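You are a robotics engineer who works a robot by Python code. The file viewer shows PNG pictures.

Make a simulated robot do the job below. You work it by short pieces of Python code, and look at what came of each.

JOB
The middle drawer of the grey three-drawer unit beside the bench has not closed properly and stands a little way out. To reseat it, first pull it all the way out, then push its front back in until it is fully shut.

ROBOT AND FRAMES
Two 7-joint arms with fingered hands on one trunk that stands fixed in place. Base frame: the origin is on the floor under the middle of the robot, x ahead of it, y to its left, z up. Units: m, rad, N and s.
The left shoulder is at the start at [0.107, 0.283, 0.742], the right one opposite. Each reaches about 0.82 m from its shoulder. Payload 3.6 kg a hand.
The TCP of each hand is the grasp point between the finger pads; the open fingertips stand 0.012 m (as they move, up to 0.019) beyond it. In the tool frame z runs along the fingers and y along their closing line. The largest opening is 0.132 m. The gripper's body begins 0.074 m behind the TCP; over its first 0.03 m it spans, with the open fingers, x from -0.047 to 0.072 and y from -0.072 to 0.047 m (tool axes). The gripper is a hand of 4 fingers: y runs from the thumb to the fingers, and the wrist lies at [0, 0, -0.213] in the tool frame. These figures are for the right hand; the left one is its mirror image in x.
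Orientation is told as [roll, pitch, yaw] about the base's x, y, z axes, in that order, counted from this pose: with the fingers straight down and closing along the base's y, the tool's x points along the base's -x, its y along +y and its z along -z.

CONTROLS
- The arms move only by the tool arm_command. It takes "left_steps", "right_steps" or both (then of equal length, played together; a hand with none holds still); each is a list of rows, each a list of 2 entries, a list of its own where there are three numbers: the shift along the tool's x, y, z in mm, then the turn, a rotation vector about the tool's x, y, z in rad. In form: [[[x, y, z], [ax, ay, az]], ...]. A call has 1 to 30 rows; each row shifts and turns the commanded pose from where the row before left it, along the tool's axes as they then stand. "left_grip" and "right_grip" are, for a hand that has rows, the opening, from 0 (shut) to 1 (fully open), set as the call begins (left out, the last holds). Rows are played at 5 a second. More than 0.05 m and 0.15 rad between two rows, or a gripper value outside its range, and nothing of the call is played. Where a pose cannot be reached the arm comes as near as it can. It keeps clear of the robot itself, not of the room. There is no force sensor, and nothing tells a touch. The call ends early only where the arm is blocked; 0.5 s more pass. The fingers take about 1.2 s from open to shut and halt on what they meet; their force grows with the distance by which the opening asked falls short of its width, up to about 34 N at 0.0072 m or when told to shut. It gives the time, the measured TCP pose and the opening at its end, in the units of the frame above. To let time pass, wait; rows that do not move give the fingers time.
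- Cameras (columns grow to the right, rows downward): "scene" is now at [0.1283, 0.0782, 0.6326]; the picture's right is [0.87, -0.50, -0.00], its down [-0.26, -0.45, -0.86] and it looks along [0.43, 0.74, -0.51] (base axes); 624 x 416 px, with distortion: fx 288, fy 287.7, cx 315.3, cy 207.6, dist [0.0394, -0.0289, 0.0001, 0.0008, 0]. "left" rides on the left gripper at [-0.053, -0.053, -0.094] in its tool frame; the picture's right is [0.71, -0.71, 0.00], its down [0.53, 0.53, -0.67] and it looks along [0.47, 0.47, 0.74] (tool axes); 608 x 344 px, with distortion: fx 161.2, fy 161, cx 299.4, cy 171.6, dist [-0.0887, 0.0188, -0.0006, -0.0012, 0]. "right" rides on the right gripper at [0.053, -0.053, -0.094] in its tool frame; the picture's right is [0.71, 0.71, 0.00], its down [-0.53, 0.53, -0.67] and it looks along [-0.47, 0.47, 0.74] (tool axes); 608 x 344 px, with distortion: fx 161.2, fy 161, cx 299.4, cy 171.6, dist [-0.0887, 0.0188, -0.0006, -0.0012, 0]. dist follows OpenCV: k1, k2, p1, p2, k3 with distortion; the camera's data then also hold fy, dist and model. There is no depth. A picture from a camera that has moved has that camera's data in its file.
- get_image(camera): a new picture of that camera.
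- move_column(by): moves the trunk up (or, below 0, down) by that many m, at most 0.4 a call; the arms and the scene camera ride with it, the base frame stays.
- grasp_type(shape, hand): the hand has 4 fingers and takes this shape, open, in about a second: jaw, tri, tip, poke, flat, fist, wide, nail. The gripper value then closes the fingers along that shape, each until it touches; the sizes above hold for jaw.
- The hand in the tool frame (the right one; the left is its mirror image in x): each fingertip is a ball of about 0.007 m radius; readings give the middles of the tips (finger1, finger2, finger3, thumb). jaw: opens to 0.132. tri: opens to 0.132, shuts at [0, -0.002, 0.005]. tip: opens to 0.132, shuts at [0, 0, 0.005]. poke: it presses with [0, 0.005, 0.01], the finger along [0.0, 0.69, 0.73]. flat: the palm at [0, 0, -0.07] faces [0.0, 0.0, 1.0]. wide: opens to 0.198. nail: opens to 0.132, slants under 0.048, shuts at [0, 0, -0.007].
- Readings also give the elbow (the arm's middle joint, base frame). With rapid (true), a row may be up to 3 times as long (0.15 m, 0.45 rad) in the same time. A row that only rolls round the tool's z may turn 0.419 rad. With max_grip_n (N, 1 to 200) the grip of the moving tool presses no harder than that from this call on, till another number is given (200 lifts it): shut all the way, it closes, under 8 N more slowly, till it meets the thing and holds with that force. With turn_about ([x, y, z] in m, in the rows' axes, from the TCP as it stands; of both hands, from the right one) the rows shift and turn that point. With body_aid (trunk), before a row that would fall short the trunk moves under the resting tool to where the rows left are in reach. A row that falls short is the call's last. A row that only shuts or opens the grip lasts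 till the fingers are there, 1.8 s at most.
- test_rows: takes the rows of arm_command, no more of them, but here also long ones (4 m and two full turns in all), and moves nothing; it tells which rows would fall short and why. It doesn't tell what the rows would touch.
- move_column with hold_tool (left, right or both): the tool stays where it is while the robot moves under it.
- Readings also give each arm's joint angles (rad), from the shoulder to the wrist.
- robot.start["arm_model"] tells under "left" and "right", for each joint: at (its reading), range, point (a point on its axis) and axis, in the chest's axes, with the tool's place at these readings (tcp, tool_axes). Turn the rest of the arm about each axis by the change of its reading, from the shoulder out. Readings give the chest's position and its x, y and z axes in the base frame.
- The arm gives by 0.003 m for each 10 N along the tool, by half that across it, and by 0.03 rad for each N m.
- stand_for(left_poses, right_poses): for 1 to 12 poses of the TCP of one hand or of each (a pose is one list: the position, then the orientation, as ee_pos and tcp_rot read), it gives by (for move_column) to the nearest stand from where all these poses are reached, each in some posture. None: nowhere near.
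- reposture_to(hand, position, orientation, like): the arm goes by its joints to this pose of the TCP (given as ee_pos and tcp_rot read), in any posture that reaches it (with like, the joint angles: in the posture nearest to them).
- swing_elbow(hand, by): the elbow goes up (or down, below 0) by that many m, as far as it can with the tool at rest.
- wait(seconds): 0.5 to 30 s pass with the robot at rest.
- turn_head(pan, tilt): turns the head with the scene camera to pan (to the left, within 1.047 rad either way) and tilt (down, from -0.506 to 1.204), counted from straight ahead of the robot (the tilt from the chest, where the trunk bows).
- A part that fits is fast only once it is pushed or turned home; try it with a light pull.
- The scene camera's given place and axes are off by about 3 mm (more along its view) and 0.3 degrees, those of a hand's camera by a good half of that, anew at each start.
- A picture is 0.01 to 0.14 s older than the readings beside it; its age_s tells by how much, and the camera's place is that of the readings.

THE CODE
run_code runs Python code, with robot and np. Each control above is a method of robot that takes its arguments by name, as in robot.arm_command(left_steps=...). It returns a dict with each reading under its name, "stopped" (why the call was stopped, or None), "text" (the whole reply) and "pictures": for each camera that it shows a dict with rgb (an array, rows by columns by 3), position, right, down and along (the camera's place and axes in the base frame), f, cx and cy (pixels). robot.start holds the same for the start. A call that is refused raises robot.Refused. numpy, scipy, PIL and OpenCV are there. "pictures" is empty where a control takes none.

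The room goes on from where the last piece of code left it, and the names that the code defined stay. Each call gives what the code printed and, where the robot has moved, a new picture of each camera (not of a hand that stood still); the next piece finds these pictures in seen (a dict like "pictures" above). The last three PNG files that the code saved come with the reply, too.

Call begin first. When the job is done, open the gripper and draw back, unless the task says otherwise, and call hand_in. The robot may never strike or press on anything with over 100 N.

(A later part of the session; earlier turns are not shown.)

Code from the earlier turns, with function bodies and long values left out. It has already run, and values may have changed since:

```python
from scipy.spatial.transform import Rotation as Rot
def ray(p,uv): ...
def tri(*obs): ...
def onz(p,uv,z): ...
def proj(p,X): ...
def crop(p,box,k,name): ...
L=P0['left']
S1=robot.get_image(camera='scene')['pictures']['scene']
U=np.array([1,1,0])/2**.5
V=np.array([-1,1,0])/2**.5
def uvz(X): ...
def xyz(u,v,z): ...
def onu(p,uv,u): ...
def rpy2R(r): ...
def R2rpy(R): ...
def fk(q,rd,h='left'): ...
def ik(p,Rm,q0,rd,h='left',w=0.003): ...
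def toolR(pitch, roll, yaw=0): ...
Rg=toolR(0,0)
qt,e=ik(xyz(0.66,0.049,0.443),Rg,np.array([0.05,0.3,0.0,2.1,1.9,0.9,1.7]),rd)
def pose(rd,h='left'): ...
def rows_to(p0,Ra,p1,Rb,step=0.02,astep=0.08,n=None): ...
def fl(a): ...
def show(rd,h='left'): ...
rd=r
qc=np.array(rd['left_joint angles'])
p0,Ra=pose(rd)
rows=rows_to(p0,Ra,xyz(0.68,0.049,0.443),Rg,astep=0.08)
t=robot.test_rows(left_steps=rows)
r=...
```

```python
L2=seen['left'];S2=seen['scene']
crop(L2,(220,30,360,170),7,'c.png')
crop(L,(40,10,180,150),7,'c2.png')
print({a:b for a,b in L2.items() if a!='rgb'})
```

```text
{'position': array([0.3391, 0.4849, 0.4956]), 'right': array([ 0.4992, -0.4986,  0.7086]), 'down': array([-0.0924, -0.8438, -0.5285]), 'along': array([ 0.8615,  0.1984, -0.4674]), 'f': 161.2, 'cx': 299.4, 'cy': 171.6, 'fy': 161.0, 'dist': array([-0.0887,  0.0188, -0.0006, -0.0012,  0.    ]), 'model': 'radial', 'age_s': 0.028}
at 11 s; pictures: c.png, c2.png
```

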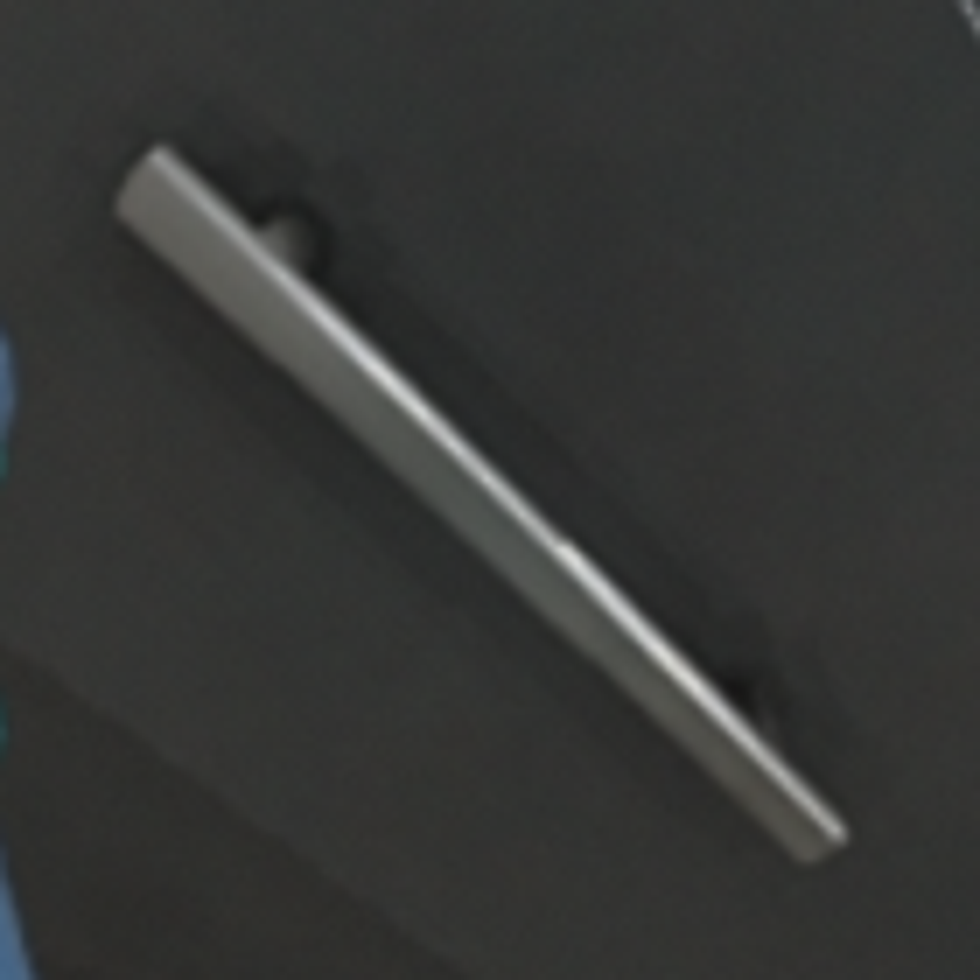

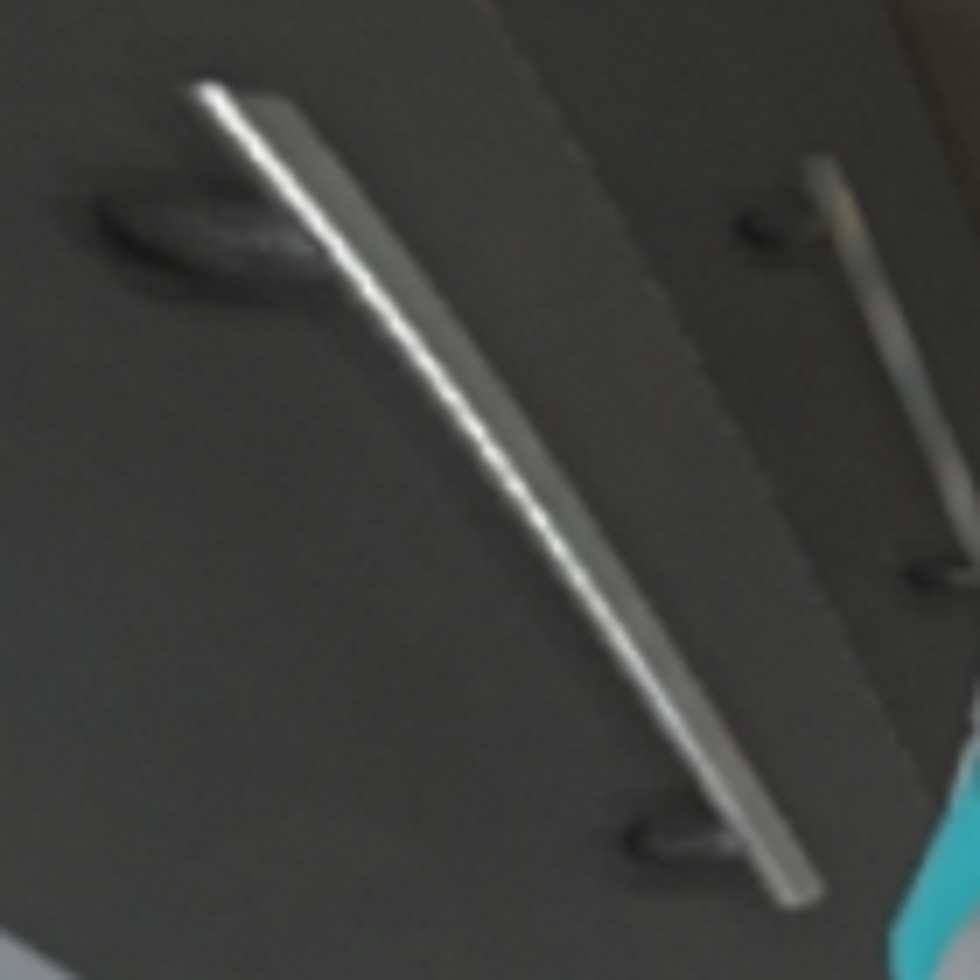

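```python
def c2(x,y,box,k): return (box[0]+(x+.5)/k-.5, box[1]+(y+.5)/k-.5)
b1=(220,30);b2=(40,10)
hL=tri((L2,c2(140,177,b1,7)),(L,c2(803,900,b2,7)),(S1,c2(388,490,(170,100),6)))
hR=tri((L2,c2(828,850,b1,7)),(L,c2(243,90,b2,7)),(S1,c2(832,493,(170,100),6)))
print(uvz(hL[0]),hL[1],uvz(hR[0]),hR[1])
pL=tri((L2,c2(288,238,b1,7)),(L,c2(645,838,b2,7)),(S1,c2(462,462,(170,100),6)))
pR=tri((L2,c2(745,705,b1,7)),(L,c2(135,215,b2,7)),(S1,c2(780,462,(170,100),6)))
print(uvz(pL[0]),pL[1],uvz(pR[0]),pR[1])
X,e=tri((L2,(117,45)),(S1,(194.5,216)));print('front BL',uvz(X),e)
X,e=tri((L2,(329,198)),(S1,(358,217.5)));print('front BR',uvz(X),e)
r=robot.grasp_type(shape='tip',hand='left');print(r['text'])
r=robot.arm_command(left_steps=[[[0,0,0],[0,0,0]]],left_grip=0.35);print(r['text'])
```

```text
[0.7822 0.1349 0.4414] [0.0021695431599012462, 0.00393819596894911, 0.0020018395927363128] [ 0.7814 -0.0347  0.441 ] [0.0017460583143678453, 0.0033378870215440143, 0.0020032505335459087]
[0.8193 0.1154 0.4413] [0.003273651461437733, 0.005040776593254938, 0.0020040159541887836] [ 0.8191 -0.0145  0.4413] [0.002126100106993441, 0.005519243881112717, 0.003852557909649765]
front BL [0.8129 0.2561 0.3403] [0.00025482838285741284, 0.00025482838285740384]
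front BR [ 0.8267 -0.159   0.333 ] [0.0009822124264790475, 0.0009822124264791837]
t: 12.2
left_ee_pos: [0.4449, 0.516, 0.4433]
left_tcp_rot: [-1.578, 0.004, 2.361]
left_grip_width: 0.1321
left_shape: tip
left_fingertips: [[-0.095, 0.0, -0.0079], [0.0001, 0.0734, 0.0048], [0.0945, 0.0, -0.0088], [-0.0002, -0.0734, 0.0048]]
left_joint angles: [0.009, 0.63, -0.154, 2.061, 2.007, 1.194, 1.681]
left_elbow: [0.027, 0.4639, 0.5004]
right_ee_pos: [0.4172, 0.0153, 0.6161]
right_tcp_rot: [0.0, 0.001, 0.0]
right_grip_width: 0.1318
right_shape: jaw
right_fingertips: [[0.0722, 0.0006, 0.0056], [0.0002, 0.0718, 0.0046], [-0.0725, -0.0004, 0.0042], [-0.0001, -0.073, 0.0042]]
right_joint angles: [1.833, 0.374, -0.871, 1.834, 1.499, -2.011, 0.218]
right_elbow: [0.4435, -0.2469, 0.7133]
trunk travel left (down, up): [-0.025, 0.651]
chest position: [0.092, 0.0, 0.7475]
chest axes: [[0.9017, -0.0001, -0.4324], [0.0, 1.0, -0.0001], [0.4324, 0.0, 0.9017]]
head pan, tilt: [0.798, 0.4]
t: 14.5
left_ee_pos: [0.4449, 0.516, 0.4433]
left_tcp_rot: [-1.578, 0.004, 2.361]
left_grip_width: 0.0415
left_shape: tip
left_fingertips: [[-0.0924, -0.0002, -0.0056], [-0.0004, 0.0242, 0.0049], [0.0922, 0.0003, -0.0049], [-0.0002, -0.0276, 0.0056]]
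left_joint angles: [0.009, 0.63, -0.154, 2.061, 2.007, 1.194, 1.681]
left_elbow: [0.027, 0.4639, 0.5004]
right_ee_pos: [0.4172, 0.0152, 0.6161]
right_tcp_rot: [0.0, 0.001, 0.0]
right_grip_width: 0.1318
right_shape: jaw
right_fingertips: [[0.0722, 0.0006, 0.0056], [0.0002, 0.0718, 0.0046], [-0.0725, -0.0004, 0.0042], [-0.0001, -0.073, 0.0042]]
right_joint angles: [1.833, 0.374, -0.871, 1.834, 1.499, -2.011, 0.218]
right_elbow: [0.4435, -0.2469, 0.7133]
left joints allow a turn about the tool's z of: [5.411, -1.745]
trunk travel left (down, up): [-0.025, 0.651]
chest position: [0.092, 0.0, 0.7475]
chest axes: [[0.9017, -0.0001, -0.4324], [0.0001, 1.0, -0.0001], [0.4324, 0.0, 0.9017]]
head pan, tilt: [0.798, 0.4]
at 14 s; pictures: scene, left
```

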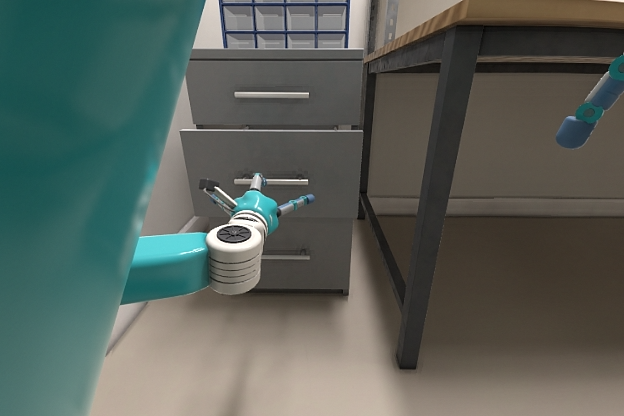

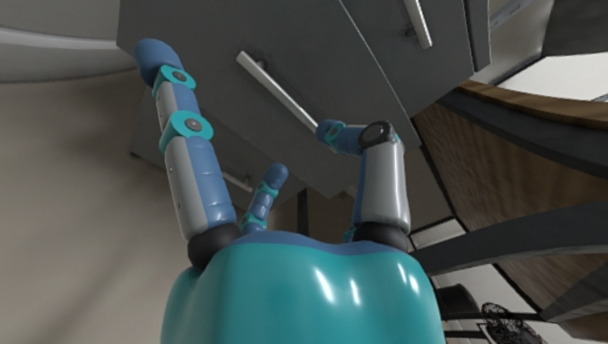

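```python
r=robot.grasp_type(shape='jaw',hand='left')
# keep track of the commanded pose
cmd=[xyz(0.68,0.049,0.443),Rg.copy()]
def go(p1,Rb=None,step=0.02,astep=0.1,n=None,**kw):
    global r
    Rb=cmd[1] if Rb is None else Rb
    rows=rows_to(cmd[0],cmd[1],p1,Rb,step,astep,n)
    r=robot.arm_command(left_steps=rows,**kw)
    cmd[0]=np.array(p1);cmd[1]=Rb
    show(r);print('   dev uvz mm',(uvz(pose(r)[0]-cmd[0])*1000).round(1),'rot',Rot.from_matrix(pose(r)[1]@Rb.T).as_rotvec().round(3))
    return r
Rd=toolR(0,np.pi/4)
go(xyz(0.69,0.05,0.4415),Rd,left_grip=0.45)
go(xyz(0.74,0.05,0.4415),step=0.012)
print(r['left_fingertips'])
```

```text
t 17.5 stopped None tcp uvz [0.6877 0.0515 0.4427] z [1.    0.    0.004] y [ 0.003  0.705 -0.709] w 0.0586 elbow [0.387 0.319 0.516] q [0.049, 0.782, -0.251, 2.039, 2.084, 1.311, 0.981] chest [0.0905, -0.0005, 0.7481]
   dev uvz mm [-2.3  1.5  1.2] rot [ 0.001 -0.006  0.   ]
t 18.8 stopped None tcp uvz [0.739  0.0503 0.443 ] z [1.    0.003 0.003] y [ 0.     0.703 -0.712] w 0.0592 elbow [0.414 0.303 0.522] q [0.126, 0.834, -0.202, 1.918, 2.169, 1.23, 1.014] chest [0.0906, -0.0005, 0.7478]
   dev uvz mm [-1.   0.3  1.5] rot [-0.002 -0.007  0.003]
[[-0.0369, 0.0, 0.0051], [0.0001, 0.0355, 0.0045], [0.0361, -0.0007, 0.0054], [-0.0001, -0.0353, 0.0052]]
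at 19 s; pictures: scene, left
```

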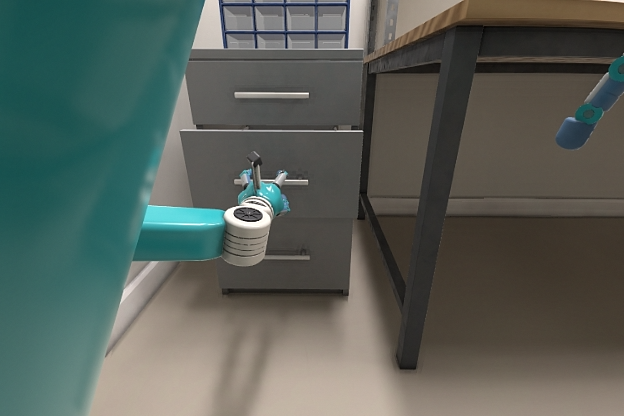

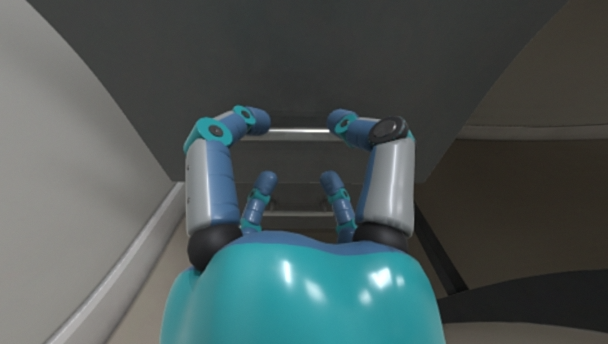

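```python
L3=seen['left']
print(proj(L3,[xyz(0.782,v,0.4413) for v in (0.135,0.05,-0.035)]))
print(proj(L3,[xyz(0.82,v,0.335) for v in (0.257,0.05,-0.158)]))
print(proj(L3,[xyz(0.857,v,0.1926) for v in (0.135,0.05,-0.035)]))
crop(L3,(160,90,440,240),4,'c.png')
print(L3['rgb'][124:146,290:310].mean((1,2)).round())
```

```text
[[213.3159 136.6316]
 [300.0014 136.5012]
 [385.9826 138.0469]]
[[173.68   182.928 ]
 [299.3328 184.4593]
 [424.1634 184.5473]]
[[262.8195 214.5366]
 [298.9343 214.9286]
 [334.9454 214.9307]]
[ 45.  45.  49.  65.  97. 172. 235. 211. 135.  95.  92.  92.  90.  90.
  88.  82.  67.  54.  48.  49.  50.  51.]
at 19 s; pictures: c.png
```

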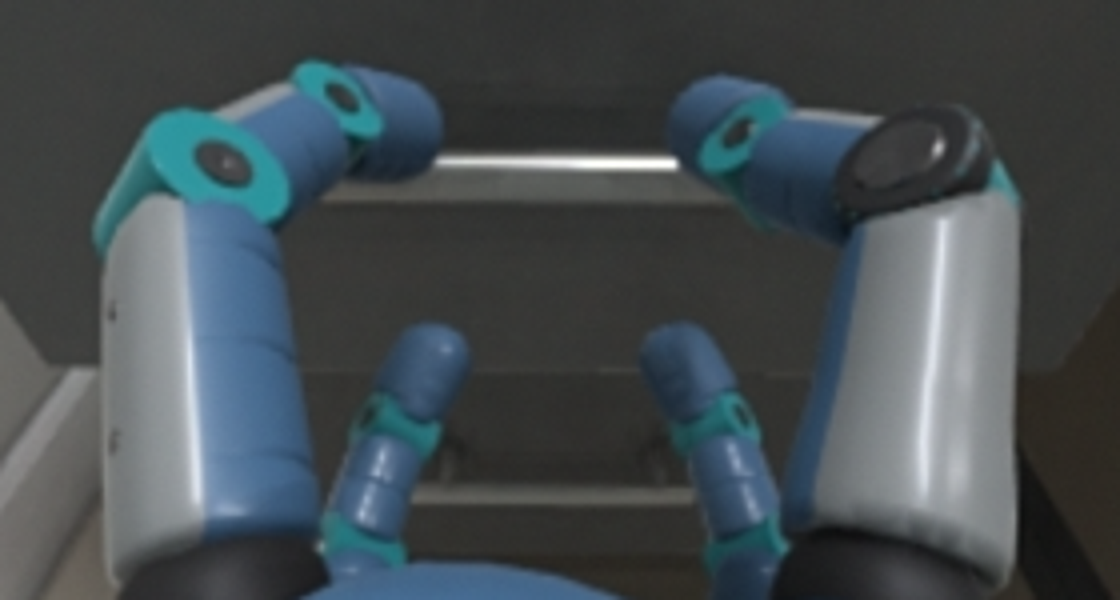

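```python
go(xyz(0.794,0.05,0.442),step=0.008)
L4=robot.get_image(camera='left')['pictures']['left']
crop(L4,(160,90,440,240),4,'c.png')
print(proj(L4,[xyz(0.783,v,0.443) for v in (0.135,0.05,-0.035)]))
print(L4['rgb'][160:200,290:310].mean((1,2)).round())
```

```text
t 20.6 stopped None tcp uvz [0.7912 0.0506 0.4431] z [1.    0.002 0.003] y [ 0.001  0.703 -0.711] w 0.0592 elbow [0.438 0.289 0.531] q [0.211, 0.869, -0.162, 1.768, 2.227, 1.126, 1.042] chest [0.0907, -0.0005, 0.7478]
   dev uvz mm [-2.8  0.6  1.1] rot [-0.002 -0.006  0.002]
[[187.0513 171.6064]
 [300.7294 172.3427]
 [413.0875 172.9072]]
[ 48.  49.  61.  76.  82. 113. 216. 255. 226. 139.  97.  90.  89.  88.
  87.  86.  85.  85.  83.  75.  62.  51.  50.  51.  52.  52.  53.  54.
  53.  53.  53.  54.  54.  55.  55.  55.  56.  56.  56.  57.]
at 21 s; pictures: scene, left, c.png
```

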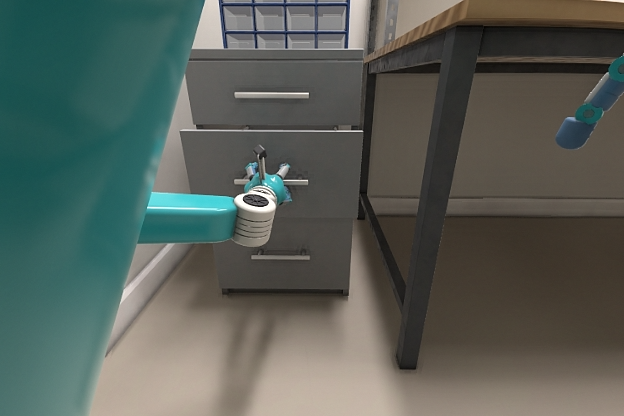

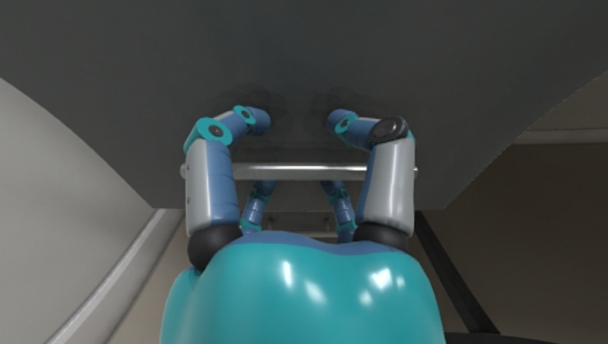

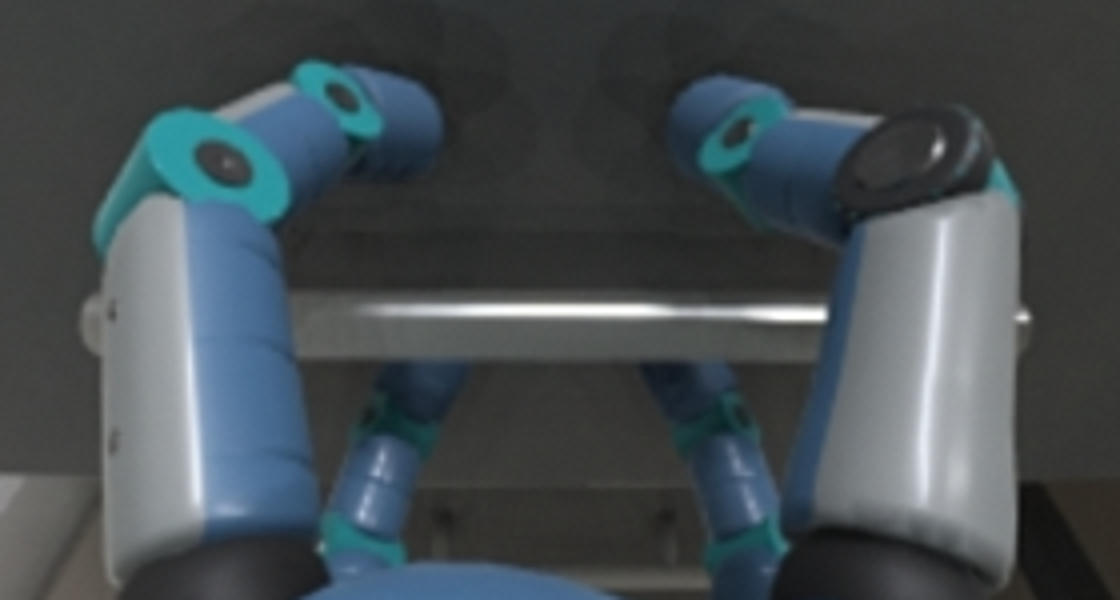

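```python
go(xyz(0.798,0.05,0.4425),step=0.008)
go(cmd[0],n=1,left_grip=0.0,max_grip_n=30)
print(r['left_fingertips'])
L5=robot.get_image(camera='left')['pictures']['left']
crop(L5,(160,90,440,240),4,'c.png')
```

```text
t 21.0 stopped None tcp uvz [0.7955 0.0512 0.4458] z [1.    0.002 0.003] y [ 0.001  0.703 -0.711] w 0.0592 elbow [0.441 0.286 0.528] q [0.216, 0.873, -0.159, 1.759, 2.232, 1.119, 1.044] chest [0.0906, -0.0005, 0.7478]
   dev uvz mm [-2.5  1.2  3.3] rot [-0.002 -0.006  0.002]
t 23.7 stopped None tcp uvz [0.7961 0.0518 0.4435] z [1.    0.003 0.002] y [-0.     0.703 -0.711] w 0.0 elbow [0.44 0.29 0.53] q [0.216, 0.873, -0.159, 1.758, 2.234, 1.117, 1.042] chest [0.0908, -0.0004, 0.7478]
   dev uvz mm [-1.9  1.8  1. ] rot [-0.002 -0.005  0.003]
[[-0.006, 0.0004, 0.0049], [-0.0008, 0.0054, 0.0039], [0.006, -0.0004, 0.0048], [-0.0003, -0.0038, 0.0053]]
at 24 s; pictures: scene, left, c.png
```

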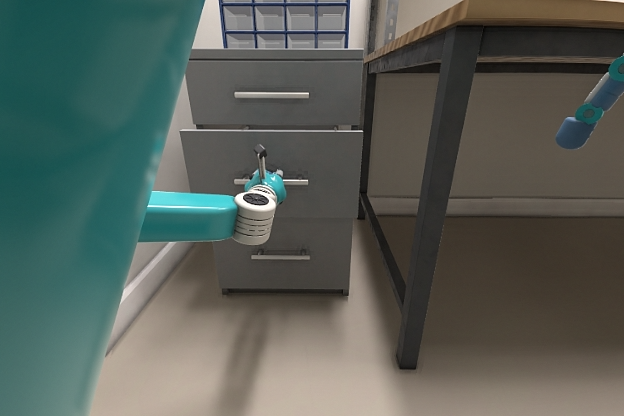

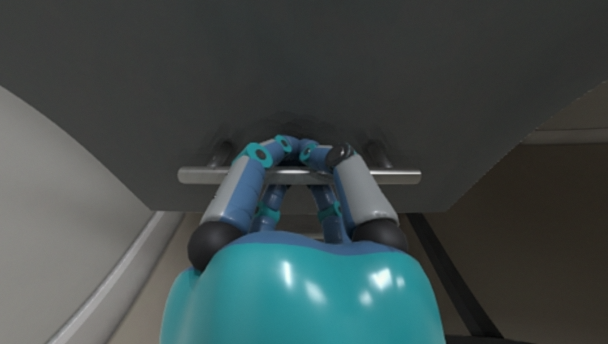

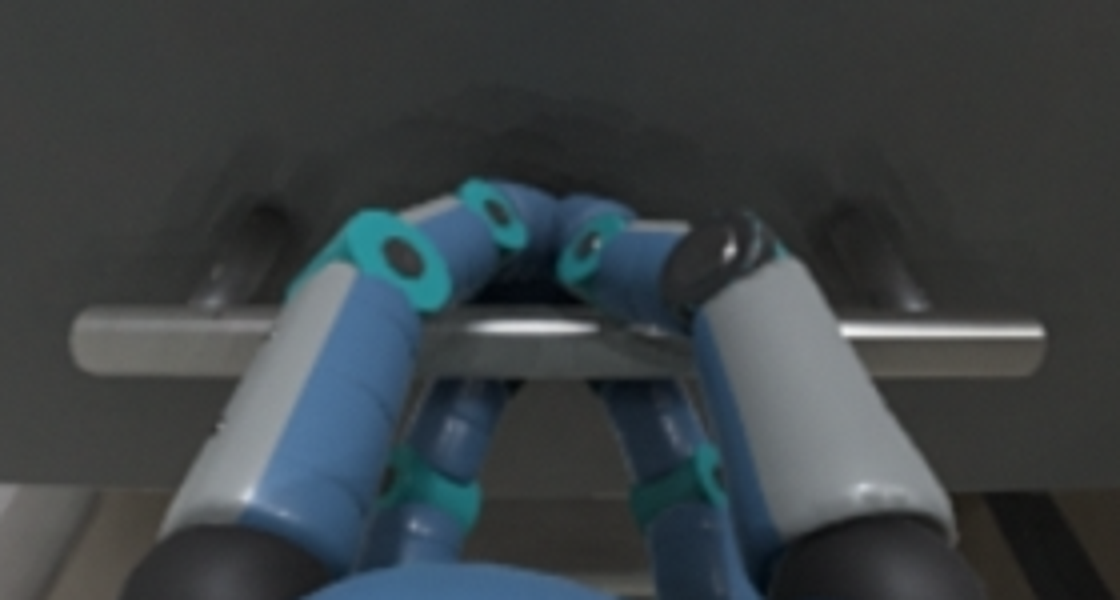

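```python
log=[]
def stepu(du,lim=0.008,n=1,**kw):
    global r
    p1=cmd[0]+du*U
    r=robot.arm_command(left_steps=rows_to(cmd[0],cmd[1],p1,cmd[1],n=n),**kw)
    cmd[0]=p1
    p,Rm=pose(r);d=uvz(p-p1);ft=np.array(r['left_fingertips'])
    el=uvz(r['left_elbow'])
    print('t %.1f cmd u %.4f u %.4f dev'%(r['t'],p1@U,p@U),(d*1000).round(1),'rot',Rot.from_matrix(Rm@cmd[1].T).as_rotvec().round(3),'w',r['left_grip_width'],'tips r',(np.hypot(ft[:,0],ft[:,1])*1000).round(1),'z',(ft[:,2]*1000).round(1),'el',el.round(3),r['stopped'])
    log.append((p1@U,p@U,r['left_grip_width']))
    return not(r['stopped'] or abs(d[0])>lim or np.abs(d[1:]).max()>0.008 or r['left_grip_width']>0.01 or el[1]>0.39)
for i in range(10):
    if not stepu(-0.01): break
```

```text
t 24.4 cmd u 0.7880 u 0.7874 dev [-0.6  1.1  1. ] rot [-0.002 -0.006  0.002] w 0.0 tips r [5.8 5.3 6.3 5.7] z [5.9 5.1 5.9 4.7] el [0.438 0.293 0.534] None
t 25.1 cmd u 0.7780 u 0.7758 dev [-2.2  1.8  0.2] rot [-0.002 -0.008  0.002] w 0.0 tips r [6.9 5.5 6.3 3.8] z [5.1 4.7 4.5 4.9] el [0.434 0.295 0.532] None
t 25.8 cmd u 0.7680 u 0.7680 dev [-0.   2.   0.7] rot [ 0.    -0.006  0.002] w 0.0 tips r [6.9 5.5 6.3 4. ] z [5.1 4.7 4.5 4.2] el [0.428 0.296 0.53 ] None
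t 26.5 cmd u 0.7580 u 0.7572 dev [-0.8  1.8  1.3] rot [-0.004 -0.008  0.003] w 0.0 tips r [6.9 5.5 6.3 4. ] z [5.1 4.7 4.5 4.2] el [0.424 0.303 0.525] None
t 27.2 cmd u 0.7480 u 0.7470 dev [-1.   1.1  0.5] rot [-0.004 -0.008  0.005] w 0.0 tips r [6.9 5.5 6.3 4. ] z [5.1 4.7 4.5 4.2] el [0.418 0.301 0.527] None
t 27.9 cmd u 0.7380 u 0.7372 dev [-0.8  1.   0.3] rot [-0.    -0.006  0.002] w 0.0 tips r [6.9 5.5 6.3 4. ] z [5.1 4.7 4.5 4.2] el [0.412 0.306 0.523] None
t 28.6 cmd u 0.7280 u 0.7265 dev [-1.5  1.3  0.5] rot [-0.    -0.006  0.002] w 0.0 tips r [6.9 5.5 6.3 4.4] z [5.1 4.7 4.5 4.9] el [0.406 0.311 0.524] None
t 29.3 cmd u 0.7180 u 0.7162 dev [-1.8  1.5  1.5] rot [-0.004 -0.008  0.003] w 0.0 tips r [6.9 5.5 6.3 4. ] z [5.1 4.7 4.5 3.6] el [0.398 0.312 0.518] None
t 30.0 cmd u 0.7080 u 0.7072 dev [-0.8  0.6  0.3] rot [-0.004 -0.008  0.003] w 0.0 tips r [6.9 5.5 6.3 4. ] z [5.1 4.7 4.5 3.6] el [0.395 0.31  0.523] None
t 30.6 cmd u 0.6980 u 0.6978 dev [-0.2  0.9  0.5] rot [-0.002 -0.01   0.001] w 0.0 tips r [6.9 5.5 6.3 4. ] z [5.1 4.7 4.5 3.6] el [0.389 0.313 0.521] None
at 31 s; pictures: scene, left
```

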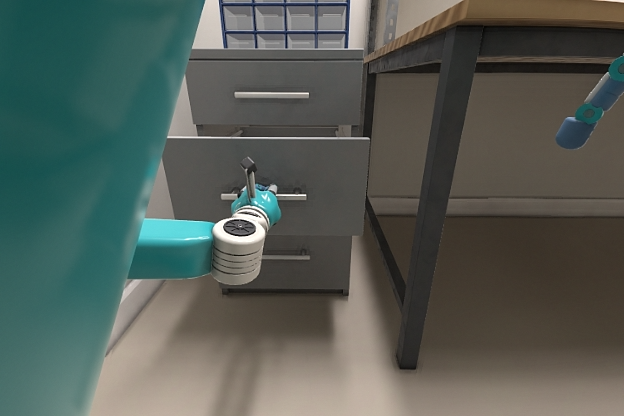

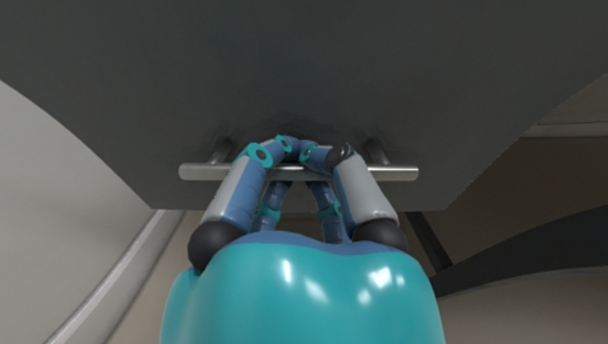

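```python
print(robot.test_rows(left_steps=[[[0,0,-10],[0,0,0]]]*30)['text'])
for i in range(12):
    if not stepu(-0.01,lim=0.004): break
```

```text
every row is in reach
left fingertips at the last pose, as now bent (base frame): [[0.245, 0.322, 0.447], [0.245, 0.321, 0.439], [0.251, 0.316, 0.438], [0.25, 0.316, 0.445]]
t 31.3 cmd u 0.6880 u 0.6879 dev [-0.1 -0.4  0.4] rot [ 0.001 -0.004 -0.001] w 0.0 tips r [6.9 5.5 6.3 4. ] z [5.1 4.7 4.5 3.6] el [0.386 0.316 0.52 ] None
t 31.9 cmd u 0.6780 u 0.6767 dev [-1.3  0.3  0.7] rot [-0.001 -0.008 -0.   ] w 0.0 tips r [6.9 5.5 6.3 4. ] z [5.1 4.7 4.5 3.6] el [0.383 0.318 0.517] None
t 32.6 cmd u 0.6680 u 0.6681 dev [0.1 0.3 2.3] rot [-0.001 -0.008  0.002] w 0.0 tips r [6.9 5.5 6.3 4. ] z [5.1 4.7 4.5 3.6] el [0.375 0.318 0.517] None
t 33.2 cmd u 0.6580 u 0.6578 dev [-0.2  0.9  1.4] rot [-0.004 -0.008  0.003] w 0.0 tips r [6.9 5.5 6.3 4. ] z [5.1 4.7 4.5 3.6] el [0.371 0.318 0.517] None
t 33.9 cmd u 0.6480 u 0.6491 dev [1.1 0.6 0.1] rot [-0.004 -0.008  0.003] w 0.0 tips r [6.9 5.5 6.3 4. ] z [5.1 4.7 4.5 3.6] el [0.366 0.32  0.516] None
t 34.6 cmd u 0.6380 u 0.6375 dev [-0.5  0.3  1.2] rot [-0.004 -0.008  0.003] w 0.0 tips r [6.9 5.5 6.3 4. ] z [5.1 4.7 4.5 3.6] el [0.361 0.323 0.515] None
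t 35.3 cmd u 0.6280 u 0.6274 dev [-0.6 -1.4  1.2] rot [-0.004 -0.008  0.003] w 0.0 tips r [6.9 5.5 6.3 4. ] z [5.1 4.7 4.5 3.6] el [0.356 0.325 0.512] None
t 36.0 cmd u 0.6180 u 0.6166 dev [-1.4 -0.4 -0.2] rot [-0.001 -0.007  0.   ] w 0.0 tips r [6.9 5.5 6.3 4. ] z [5.1 4.7 4.5 3.6] el [0.349 0.327 0.512] None
t 36.7 cmd u 0.6080 u 0.6070 dev [-1.  -0.4  2.4] rot [-0.003 -0.008  0.002] w 0.0 tips r [6.9 5.5 6.3 2.6] z [5.1 4.7 4.5 3.7] el [0.342 0.327 0.509] None
t 37.4 cmd u 0.5980 u 0.5964 dev [-1.6 -0.2  0.9] rot [-0.002 -0.01   0.001] w 0.0 tips r [6.9 5.5 6.3 3.5] z [5.1 4.7 4.5 4.7] el [0.335 0.327 0.514] None
t 38.1 cmd u 0.5880 u 0.5871 dev [-0.9 -1.4  0.7] rot [-0.002 -0.01   0.001] w 0.0 tips r [6.9 5.5 6.3 3.5] z [5.1 4.7 4.5 4.7] el [0.331 0.328 0.512] None
t 38.8 cmd u 0.5780 u 0.5765 dev [-1.5 -1.   1. ] rot [-0.002 -0.01   0.001] w 0.0 tips r [6.9 5.5 6.3 3.5] z [5.1 4.7 4.5 4.7] el [0.32  0.33  0.509] None
at 39 s; pictures: scene, left
```

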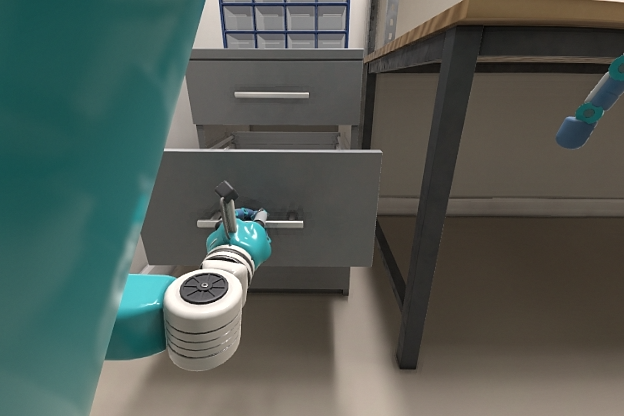

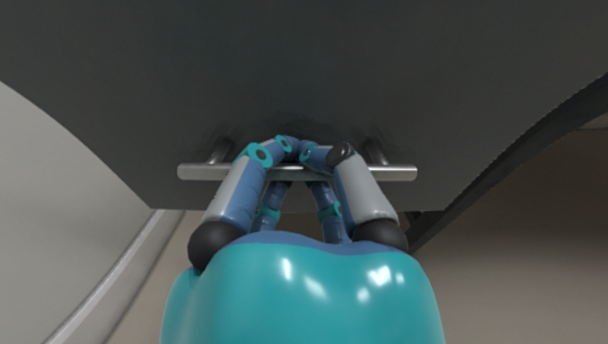

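```python
for i in range(15):
    if not stepu(-0.006,lim=0.0035): break
```

```text
t 39.4 cmd u 0.5720 u 0.5711 dev [-0.9  0.1  0. ] rot [-0.002 -0.01   0.001] w 0.0 tips r [6.9 5.5 6.3 3.5] z [5.1 4.7 4.5 4.7] el [0.322 0.33  0.509] None
t 40.1 cmd u 0.5660 u 0.5650 dev [-1.  -0.6  0.6] rot [-0.003 -0.008  0.002] w 0.0 tips r [6.9 5.5 6.3 3.5] z [5.1 4.7 4.5 4.7] el [0.318 0.327 0.509] None
t 40.7 cmd u 0.5600 u 0.5590 dev [-1.   0.3  2.5] rot [-0.002 -0.008 -0.001] w 0.0 tips r [6.9 5.5 6.3 3.5] z [5.1 4.7 4.5 4.7] el [0.315 0.33  0.508] None
t 41.4 cmd u 0.5540 u 0.5535 dev [-0.5 -0.7  0.8] rot [-0.002 -0.007  0.001] w 0.0 tips r [6.9 5.5 6.3 3.5] z [5.1 4.7 4.5 4.7] el [0.311 0.332 0.505] None
t 42.0 cmd u 0.5480 u 0.5470 dev [-1.  -0.1  1.7] rot [-0.002 -0.007  0.001] w 0.0 tips r [6.9 5.5 6.3 2.3] z [5.1 4.7 4.5 3.5] el [0.306 0.332 0.506] None
t 42.7 cmd u 0.5420 u 0.5410 dev [-1.  -0.7  0.3] rot [-0.002 -0.007  0.   ] w 0.0 tips r [6.9 5.5 6.3 3.9] z [5.1 4.7 4.5 4.2] el [0.303 0.33  0.51 ] None
t 43.4 cmd u 0.5360 u 0.5345 dev [-1.5 -0.   1.3] rot [-0.    -0.007  0.003] w 0.0 tips r [6.9 5.5 6.3 3.2] z [5.1 4.7 4.5 3.9] el [0.297 0.332 0.508] None
t 44.1 cmd u 0.5300 u 0.5277 dev [-2.3  0.3  0.2] rot [ 0.    -0.008  0.   ] w 0.0 tips r [6.9 5.5 6.3 4.6] z [5.1 4.7 4.5 4.1] el [0.297 0.331 0.506] None
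t 44.8 cmd u 0.5240 u 0.5223 dev [-1.7 -0.2  0.3] rot [ 0.    -0.008  0.   ] w 0.0 tips r [6.9 5.5 6.3 3.1] z [5.1 4.7 4.5 3.9] el [0.293 0.33  0.505] None
t 45.4 cmd u 0.5180 u 0.5172 dev [-0.8  0.3  0.8] rot [ 0.001 -0.008  0.001] w 0.0 tips r [6.9 5.5 6.3 3.1] z [5.1 4.7 4.5 3.9] el [0.287 0.332 0.506] None
t 46.0 cmd u 0.5120 u 0.5105 dev [-1.5 -0.   0.9] rot [ 0.    -0.008  0.   ] w 0.0 tips r [6.9 5.5 6.3 3.1] z [5.1 4.7 4.5 3.9] el [0.283 0.333 0.507] None
t 46.5 cmd u 0.5060 u 0.5047 dev [-1.3 -0.4  0.5] rot [-0.003 -0.009  0.002] w 0.0 tips r [6.9 5.5 6.3 4. ] z [5.1 4.7 4.5 3.6] el [0.277 0.333 0.506] None
t 47.0 cmd u 0.5000 u 0.4985 dev [-1.5  0.8  0.7] rot [-0.003 -0.009  0.   ] w 0.0 tips r [6.9 5.5 6.3 4. ] z [5.1 4.7 4.5 3.6] el [0.276 0.331 0.506] None
t 47.6 cmd u 0.4940 u 0.4936 dev [-0.4  0.4  0.2] rot [-0.003 -0.009  0.002] w 0.0 tips r [6.9 5.5 6.3 3.1] z [5.1 4.7 4.5 3.9] el [0.278 0.334 0.507] None
t 48.2 cmd u 0.4880 u 0.4873 dev [-0.7 -0.4  1.5] rot [-0.002 -0.007  0.002] w 0.0 tips r [6.9 5.5 6.3 3.1] z [5.1 4.7 4.5 3.9] el [0.274 0.333 0.504] None
at 48 s; pictures: scene, left
```

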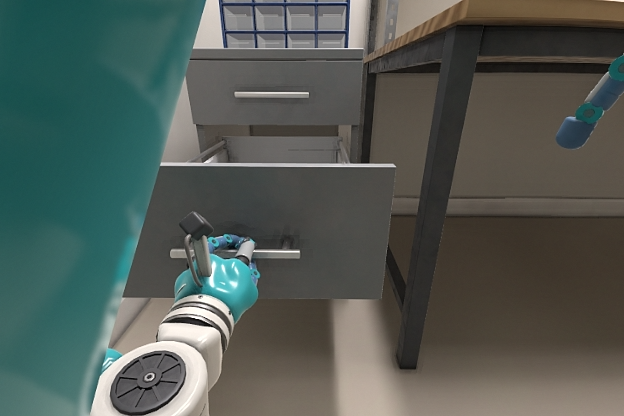

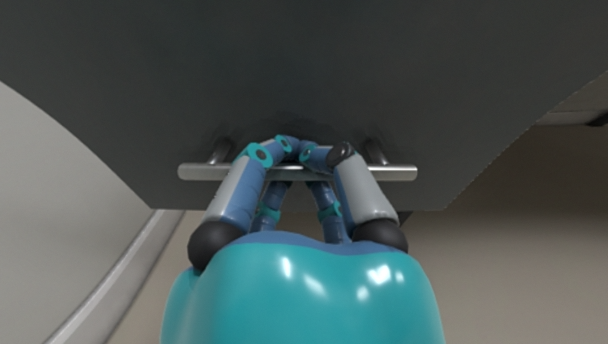

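```python
print(robot.test_rows(left_steps=[[[0,0,-10],[0,0,0]]]*20)['text'])
for i in range(12):
    if not stepu(-0.005,lim=0.0035): break
```

```text
left hand would fall short: row 16, 17, 18, 19, 20 (row 16: the arm would meet the robot's body; short by 0.008 m and 0.0 rad; no clear posture reaches the last pose from here; it does with the tool turned by [0.0, 0.0, -0.262] rad about the base axes; with body_aid the robot looks for a place from which the rows are in reach)
left fingertips at the last pose, as now bent (base frame): [[0.168, 0.244, 0.446], [0.168, 0.243, 0.439], [0.174, 0.238, 0.438], [0.172, 0.239, 0.444]]
t 48.7 cmd u 0.4830 u 0.4813 dev [-1.7 -0.9  0.1] rot [-0.002 -0.007  0.002] w 0.0 tips r [6.9 5.5 6.3 3.1] z [5.1 4.7 4.5 3.9] el [0.268 0.33  0.509] None
t 49.3 cmd u 0.4780 u 0.4760 dev [-2.  -0.4  1.5] rot [-0.002 -0.007  0.002] w 0.0 tips r [6.9 5.5 6.3 3.1] z [5.1 4.7 4.5 3.9] el [0.268 0.332 0.51 ] None
t 49.9 cmd u 0.4730 u 0.4727 dev [-0.3  1.1  2. ] rot [-0.004 -0.011  0.002] w 0.0 tips r [6.9 5.5 6.3 3.1] z [5.1 4.7 4.5 3.9] el [0.26  0.332 0.507] None
t 50.5 cmd u 0.4680 u 0.4672 dev [-0.8  1.   1.7] rot [-0.004 -0.011  0.002] w 0.0 tips r [6.9 5.5 6.3 3.1] z [5.1 4.7 4.5 3.9] el [0.26  0.331 0.511] None
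t 51.0 cmd u 0.4630 u 0.4623 dev [-0.7  0.2  0.4] rot [-0.004 -0.011  0.002] w 0.0 tips r [6.9 5.5 6.3 3.1] z [5.1 4.7 4.5 3.9] el [0.258 0.335 0.504] None
t 51.7 cmd u 0.4580 u 0.4571 dev [-0.9 -0.1  1.8] rot [-0.001 -0.006  0.002] w 0.0 tips r [6.9 5.5 6.3 3.1] z [5.1 4.7 4.5 3.9] el [0.254 0.331 0.508] None
t 52.3 cmd u 0.4530 u 0.4528 dev [-0.2 -1.   0.3] rot [-0.002 -0.007  0.003] w 0.0 tips r [6.9 5.5 6.3 3.1] z [5.1 4.7 4.5 3.9] el [0.248 0.331 0.506] None
t 52.8 cmd u 0.4480 u 0.4474 dev [-0.6 -0.   0. ] rot [-0.002 -0.007  0.003] w 0.0 tips r [6.9 5.5 6.3 3.1] z [5.1 4.7 4.5 3.9] el [0.244 0.332 0.506] None
t 53.4 cmd u 0.4430 u 0.4414 dev [-1.6 -1.8  0.1] rot [-0.002 -0.007  0.003] w 0.0 tips r [6.9 5.5 6.3 3.1] z [5.1 4.7 4.5 3.9] el [0.242 0.333 0.509] None
t 54.0 cmd u 0.4380 u 0.4369 dev [-1.1  0.7 -1. ] rot [-0.002 -0.007  0.003] w 0.0 tips r [6.9 5.5 6.3 3.1] z [5.1 4.7 4.5 3.9] el [0.238 0.331 0.509] None
t 54.5 cmd u 0.4330 u 0.4313 dev [-1.7 -1.  -0.5] rot [-0.002 -0.007  0.003] w 0.0 tips r [6.9 5.5 6.3 3.1] z [5.1 4.7 4.5 3.9] el [0.232 0.331 0.509] None
t 55.1 cmd u 0.4280 u 0.4262 dev [-1.8  0.1  0.2] rot [-0.002 -0.007  0.002] w 0.0 tips r [6.9 5.5 6.3 3.1] z [5.1 4.7 4.5 3.9] el [0.234 0.332 0.507] None
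at 55 s; pictures: scene, left
```

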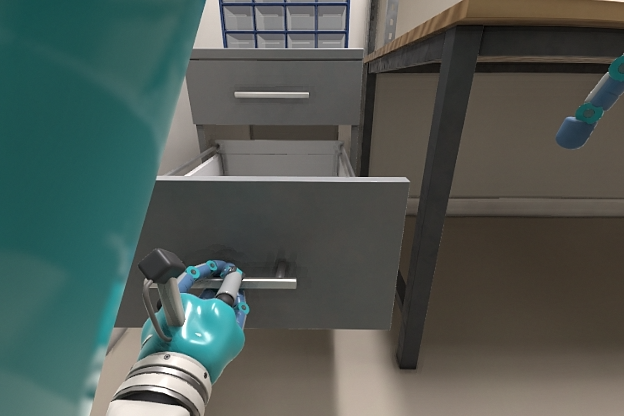

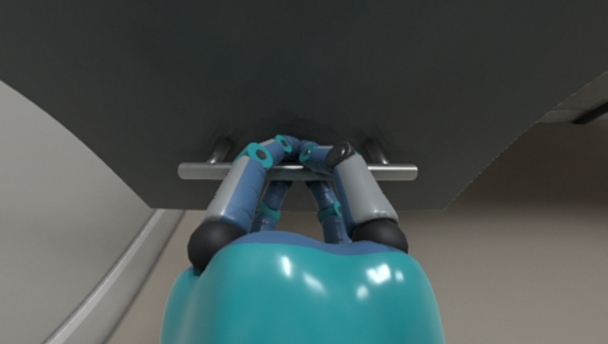

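```python
for i in range(12):
    if not stepu(-0.005,lim=0.003): break
```

```text
t 55.7 cmd u 0.4230 u 0.4230 dev [-0.   0.5  1.2] rot [-0.002 -0.007  0.002] w 0.0 tips r [6.9 5.5 6.3 3.1] z [5.1 4.7 4.5 3.9] el [0.23  0.332 0.507] None
t 56.3 cmd u 0.4180 u 0.4174 dev [-0.6  0.6 -0.4] rot [-0.002 -0.008  0.   ] w 0.0 tips r [6.9 5.5 6.3 3.1] z [5.1 4.7 4.5 3.9] el [0.228 0.333 0.513] None
t 56.8 cmd u 0.4130 u 0.4163 dev [ 3.3 -0.   0.3] rot [ 0.001 -0.01   0.002] w 0.0 tips r [6.9 4.7 6.3 3.1] z [5.1 4.  4.5 3.9] el [0.227 0.329 0.511] None
at 57 s; pictures: scene, left
```

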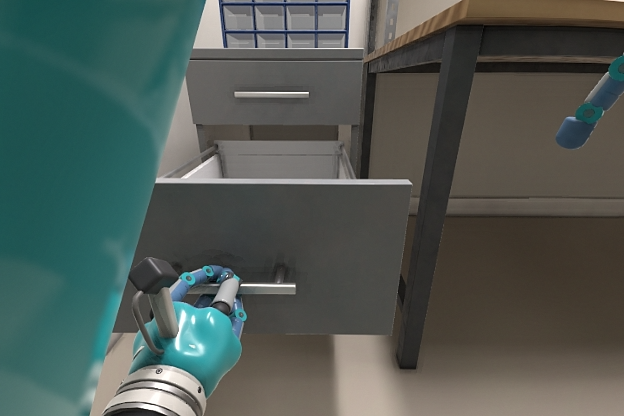

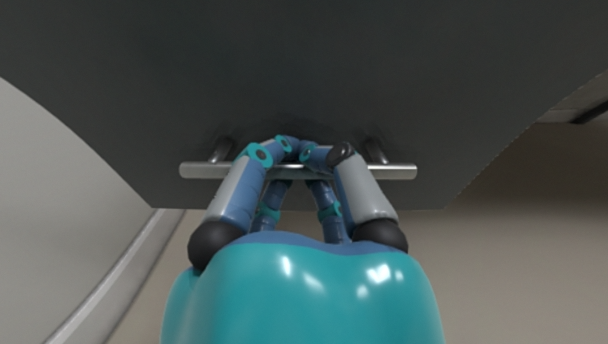

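```python
Sa=seen['scene']
def edge(p,rows=(170,195),cols=(250,380)):
    g=p['rgb'][rows[0]:rows[1],cols[0]:cols[1]].mean((1,2));return g.round()
def redge(p):
    return p['rgb'][215:225,400:416].mean((0,2)).round()
print(edge(Sa));print(redge(Sa))
for i in range(2):
    stepu(-0.0025)
    robot.wait(seconds=0.5)
    Sb=robot.get_image(camera='scene')['pictures']['scene']
    print(edge(Sb));print(redge(Sb))
```

```text
[104. 105. 105. 105. 105. 106. 106. 103. 115. 175. 189. 186. 188. 183.
 106.  63.  68.  68.  68.  68.  69.  69.  69.  68.  69.]
[72. 72. 72. 72. 73. 72. 75. 75. 52. 49. 50. 50. 49. 49. 49. 49.]
t 57.5 cmd u 0.4105 u 0.4158 dev [ 5.3 -0.2  0.4] rot [-0.    -0.012  0.003] w 0.0 tips r [6.9 4.7 6.3 3.1] z [5.1 4.  4.5 3.9] el [0.225 0.327 0.511] None
[104. 105. 105. 105. 105. 105. 106. 102. 120. 182. 189. 187. 190. 178.
  95.  64.  69.  69.  68.  68.  68.  69.  69.  68.  68.]
[72. 72. 72. 72. 72. 72. 74. 78. 57. 50. 51. 50. 49. 49. 49. 49.]
t 58.3 cmd u 0.4080 u 0.4153 dev [ 7.3  0.6 -0.2] rot [-0.001 -0.013  0.003] w 0.0 tips r [6.9 4.7 6.3 3.8] z [5.1 4.  4.5 3.4] el [0.225 0.333 0.512] None
[104. 105. 105. 105. 105. 106. 106. 102. 123. 186. 189. 187. 191. 175.
  88.  64.  69.  69.  68.  68.  68.  68.  69.  68.  68.]
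[72. 72. 72. 72. 72. 72. 75. 80. 58. 50. 50. 50. 50. 50. 49. 49.]
at 59 s; pictures: scene
```

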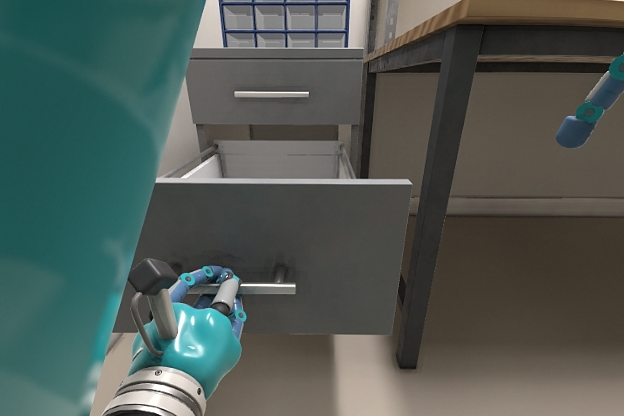

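```python
stepu(0.008)
S6=robot.get_image(camera='scene')['pictures']['scene']
crop(S6,(170,110,420,210),5,'c.png')
# front's top right corner, known v and z
o,d=ray(S6,(412,183));print('front TR on v=-0.158',uvz(o+d*(-0.158-o@V)/(d@V)))
# back wall: width from its two top corners, centred on v=0.05
for u in (0.88,0.92,0.96,1.0,1.04):
    print(u,uvz(onu(S6,(217,141),u)),uvz(onu(S6,(340,141.5),u)))
```

```text
t 59.4 cmd u 0.4160 u 0.4161 dev [0.1 0.4 0.7] rot [-0.    -0.009  0.003] w 0.0 tips r [6.9 5.4 6.3 2.9] z [5.1 3.7 4.5 3.9] el [0.225 0.332 0.51 ] None
front TR on v=-0.158 [ 0.4499 -0.158   0.5477]
0.88 [0.88   0.1971 0.5159] [ 0.88   -0.1103  0.5156]
0.92 [0.92   0.2111 0.5088] [ 0.92   -0.1132  0.5085]
0.96 [0.96   0.2251 0.5017] [ 0.96   -0.1161  0.5014]
1.0 [1.     0.2391 0.4946] [ 1.     -0.119   0.4943]
1.04 [1.04   0.2531 0.4875] [ 1.04   -0.1219  0.4872]
at 59 s; pictures: scene, c.png
```

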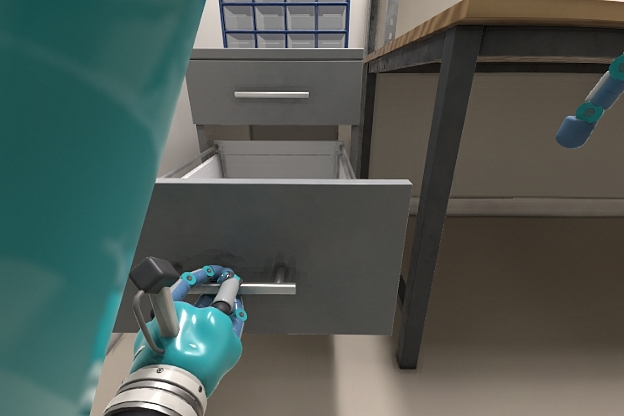

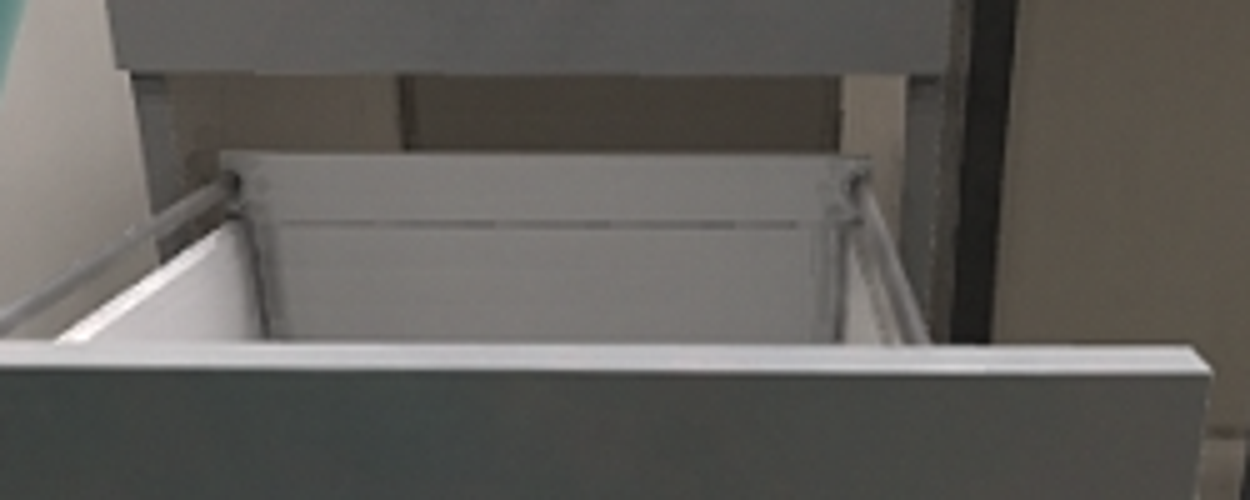

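```python
go(cmd[0],n=1,left_grip=0.45)
print(r['left_fingertips'])
go(xyz(0.37,0.05,0.4425),step=0.008)
for tgt in [(0.37,0.05,0.50),(0.37,0.05,0.385)]:
    rows=rows_to(cmd[0],cmd[1],xyz(*tgt),cmd[1],step=0.01)+[[[0,0,40],[0,0,0]]]*13
    print(tgt,robot.test_rows(left_steps=rows)['text'])
```

```text
t 60.8 stopped None tcp uvz [0.4139 0.0515 0.4424] z [1.    0.002 0.004] y [ 0.001  0.703 -0.711] w 0.0598 elbow [0.225 0.331 0.509] q [-0.264, 0.435, -0.829, 2.229, 1.342, 1.632, 0.93] chest [0.09, 0.0001, 0.7489]
   dev uvz mm [-2.1  1.5 -0.1] rot [-0.001 -0.006  0.002]
[[-0.0362, 0.0001, 0.0043], [-0.0003, 0.0359, 0.0047], [0.0357, 0.0, 0.0053], [0.0001, -0.0365, 0.0049]]
t 62.5 stopped None tcp uvz [0.3687 0.0502 0.4427] z [1.    0.002 0.004] y [ 0.001  0.703 -0.711] w 0.0592 elbow [0.199 0.325 0.513] q [-0.297, 0.377, -0.942, 2.175, 1.223, 1.695, 0.944] chest [0.0899, 0.0001, 0.7494]
   dev uvz mm [-1.3  0.2  0.2] rot [-0.001 -0.006  0.002]
(0.37, 0.05, 0.5) every row is in reach
left fingertips at the last pose, as now bent (base frame): [[0.577, 0.685, 0.528], [0.577, 0.686, 0.477], [0.613, 0.65, 0.477], [0.613, 0.649, 0.529]]
(0.37, 0.05, 0.385) every row is in reach
left fingertips at the last pose, as now bent (base frame): [[0.578, 0.686, 0.413], [0.578, 0.686, 0.362], [0.614, 0.65, 0.362], [0.614, 0.649, 0.413]]
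at 62 s; pictures: scene, left
```

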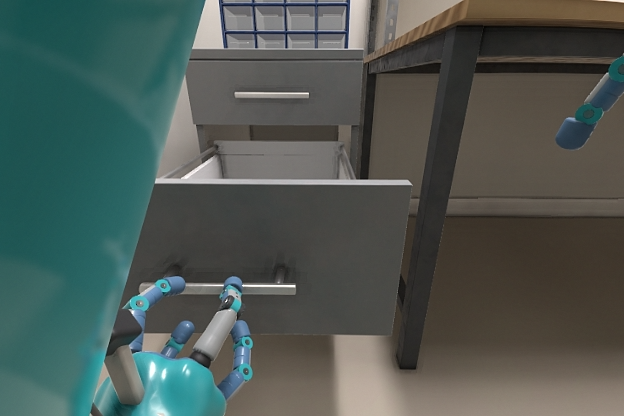

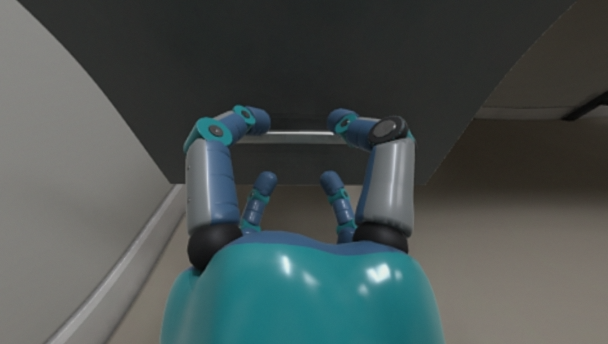

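```python
r=robot.grasp_type(shape='fist',hand='left');show(r);print(r['left_fingertips'])
go(xyz(0.37,0.05,0.502),step=0.012)
print(r['left_fingertips'],r['left_shape'])
```

```text
t 64.1 stopped None tcp uvz [0.3687 0.0485 0.4429] z [1.    0.002 0.004] y [ 0.001  0.703 -0.711] w 0.0 elbow [0.201 0.328 0.511] q [-0.298, 0.377, -0.942, 2.175, 1.223, 1.696, 0.944] chest [0.0899, 0.0001, 0.7494]
[[-0.0029, 0.0, -0.0038], [0.0002, 0.0064, -0.0007], [0.0027, 0.0001, -0.0029], [0.0001, 0.0071, -0.0129]]
t 65.6 stopped None tcp uvz [0.3678 0.051  0.5005] z [1.    0.004 0.002] y [-0.001  0.703 -0.711] w 0.0 elbow [0.186 0.338 0.527] q [-0.356, 0.379, -0.997, 2.37, 1.134, 1.646, 0.789] chest [0.0899, 0.0001, 0.7494]
   dev uvz mm [-2.2  1.  -1.5] rot [-0.002 -0.005  0.004]
[[-0.005, 0.0001, -0.0144], [-0.0003, 0.005, -0.0127], [0.0044, 0.0008, -0.014], [-0.0001, 0.0087, -0.0235]] fist
at 66 s; pictures: scene, left
```

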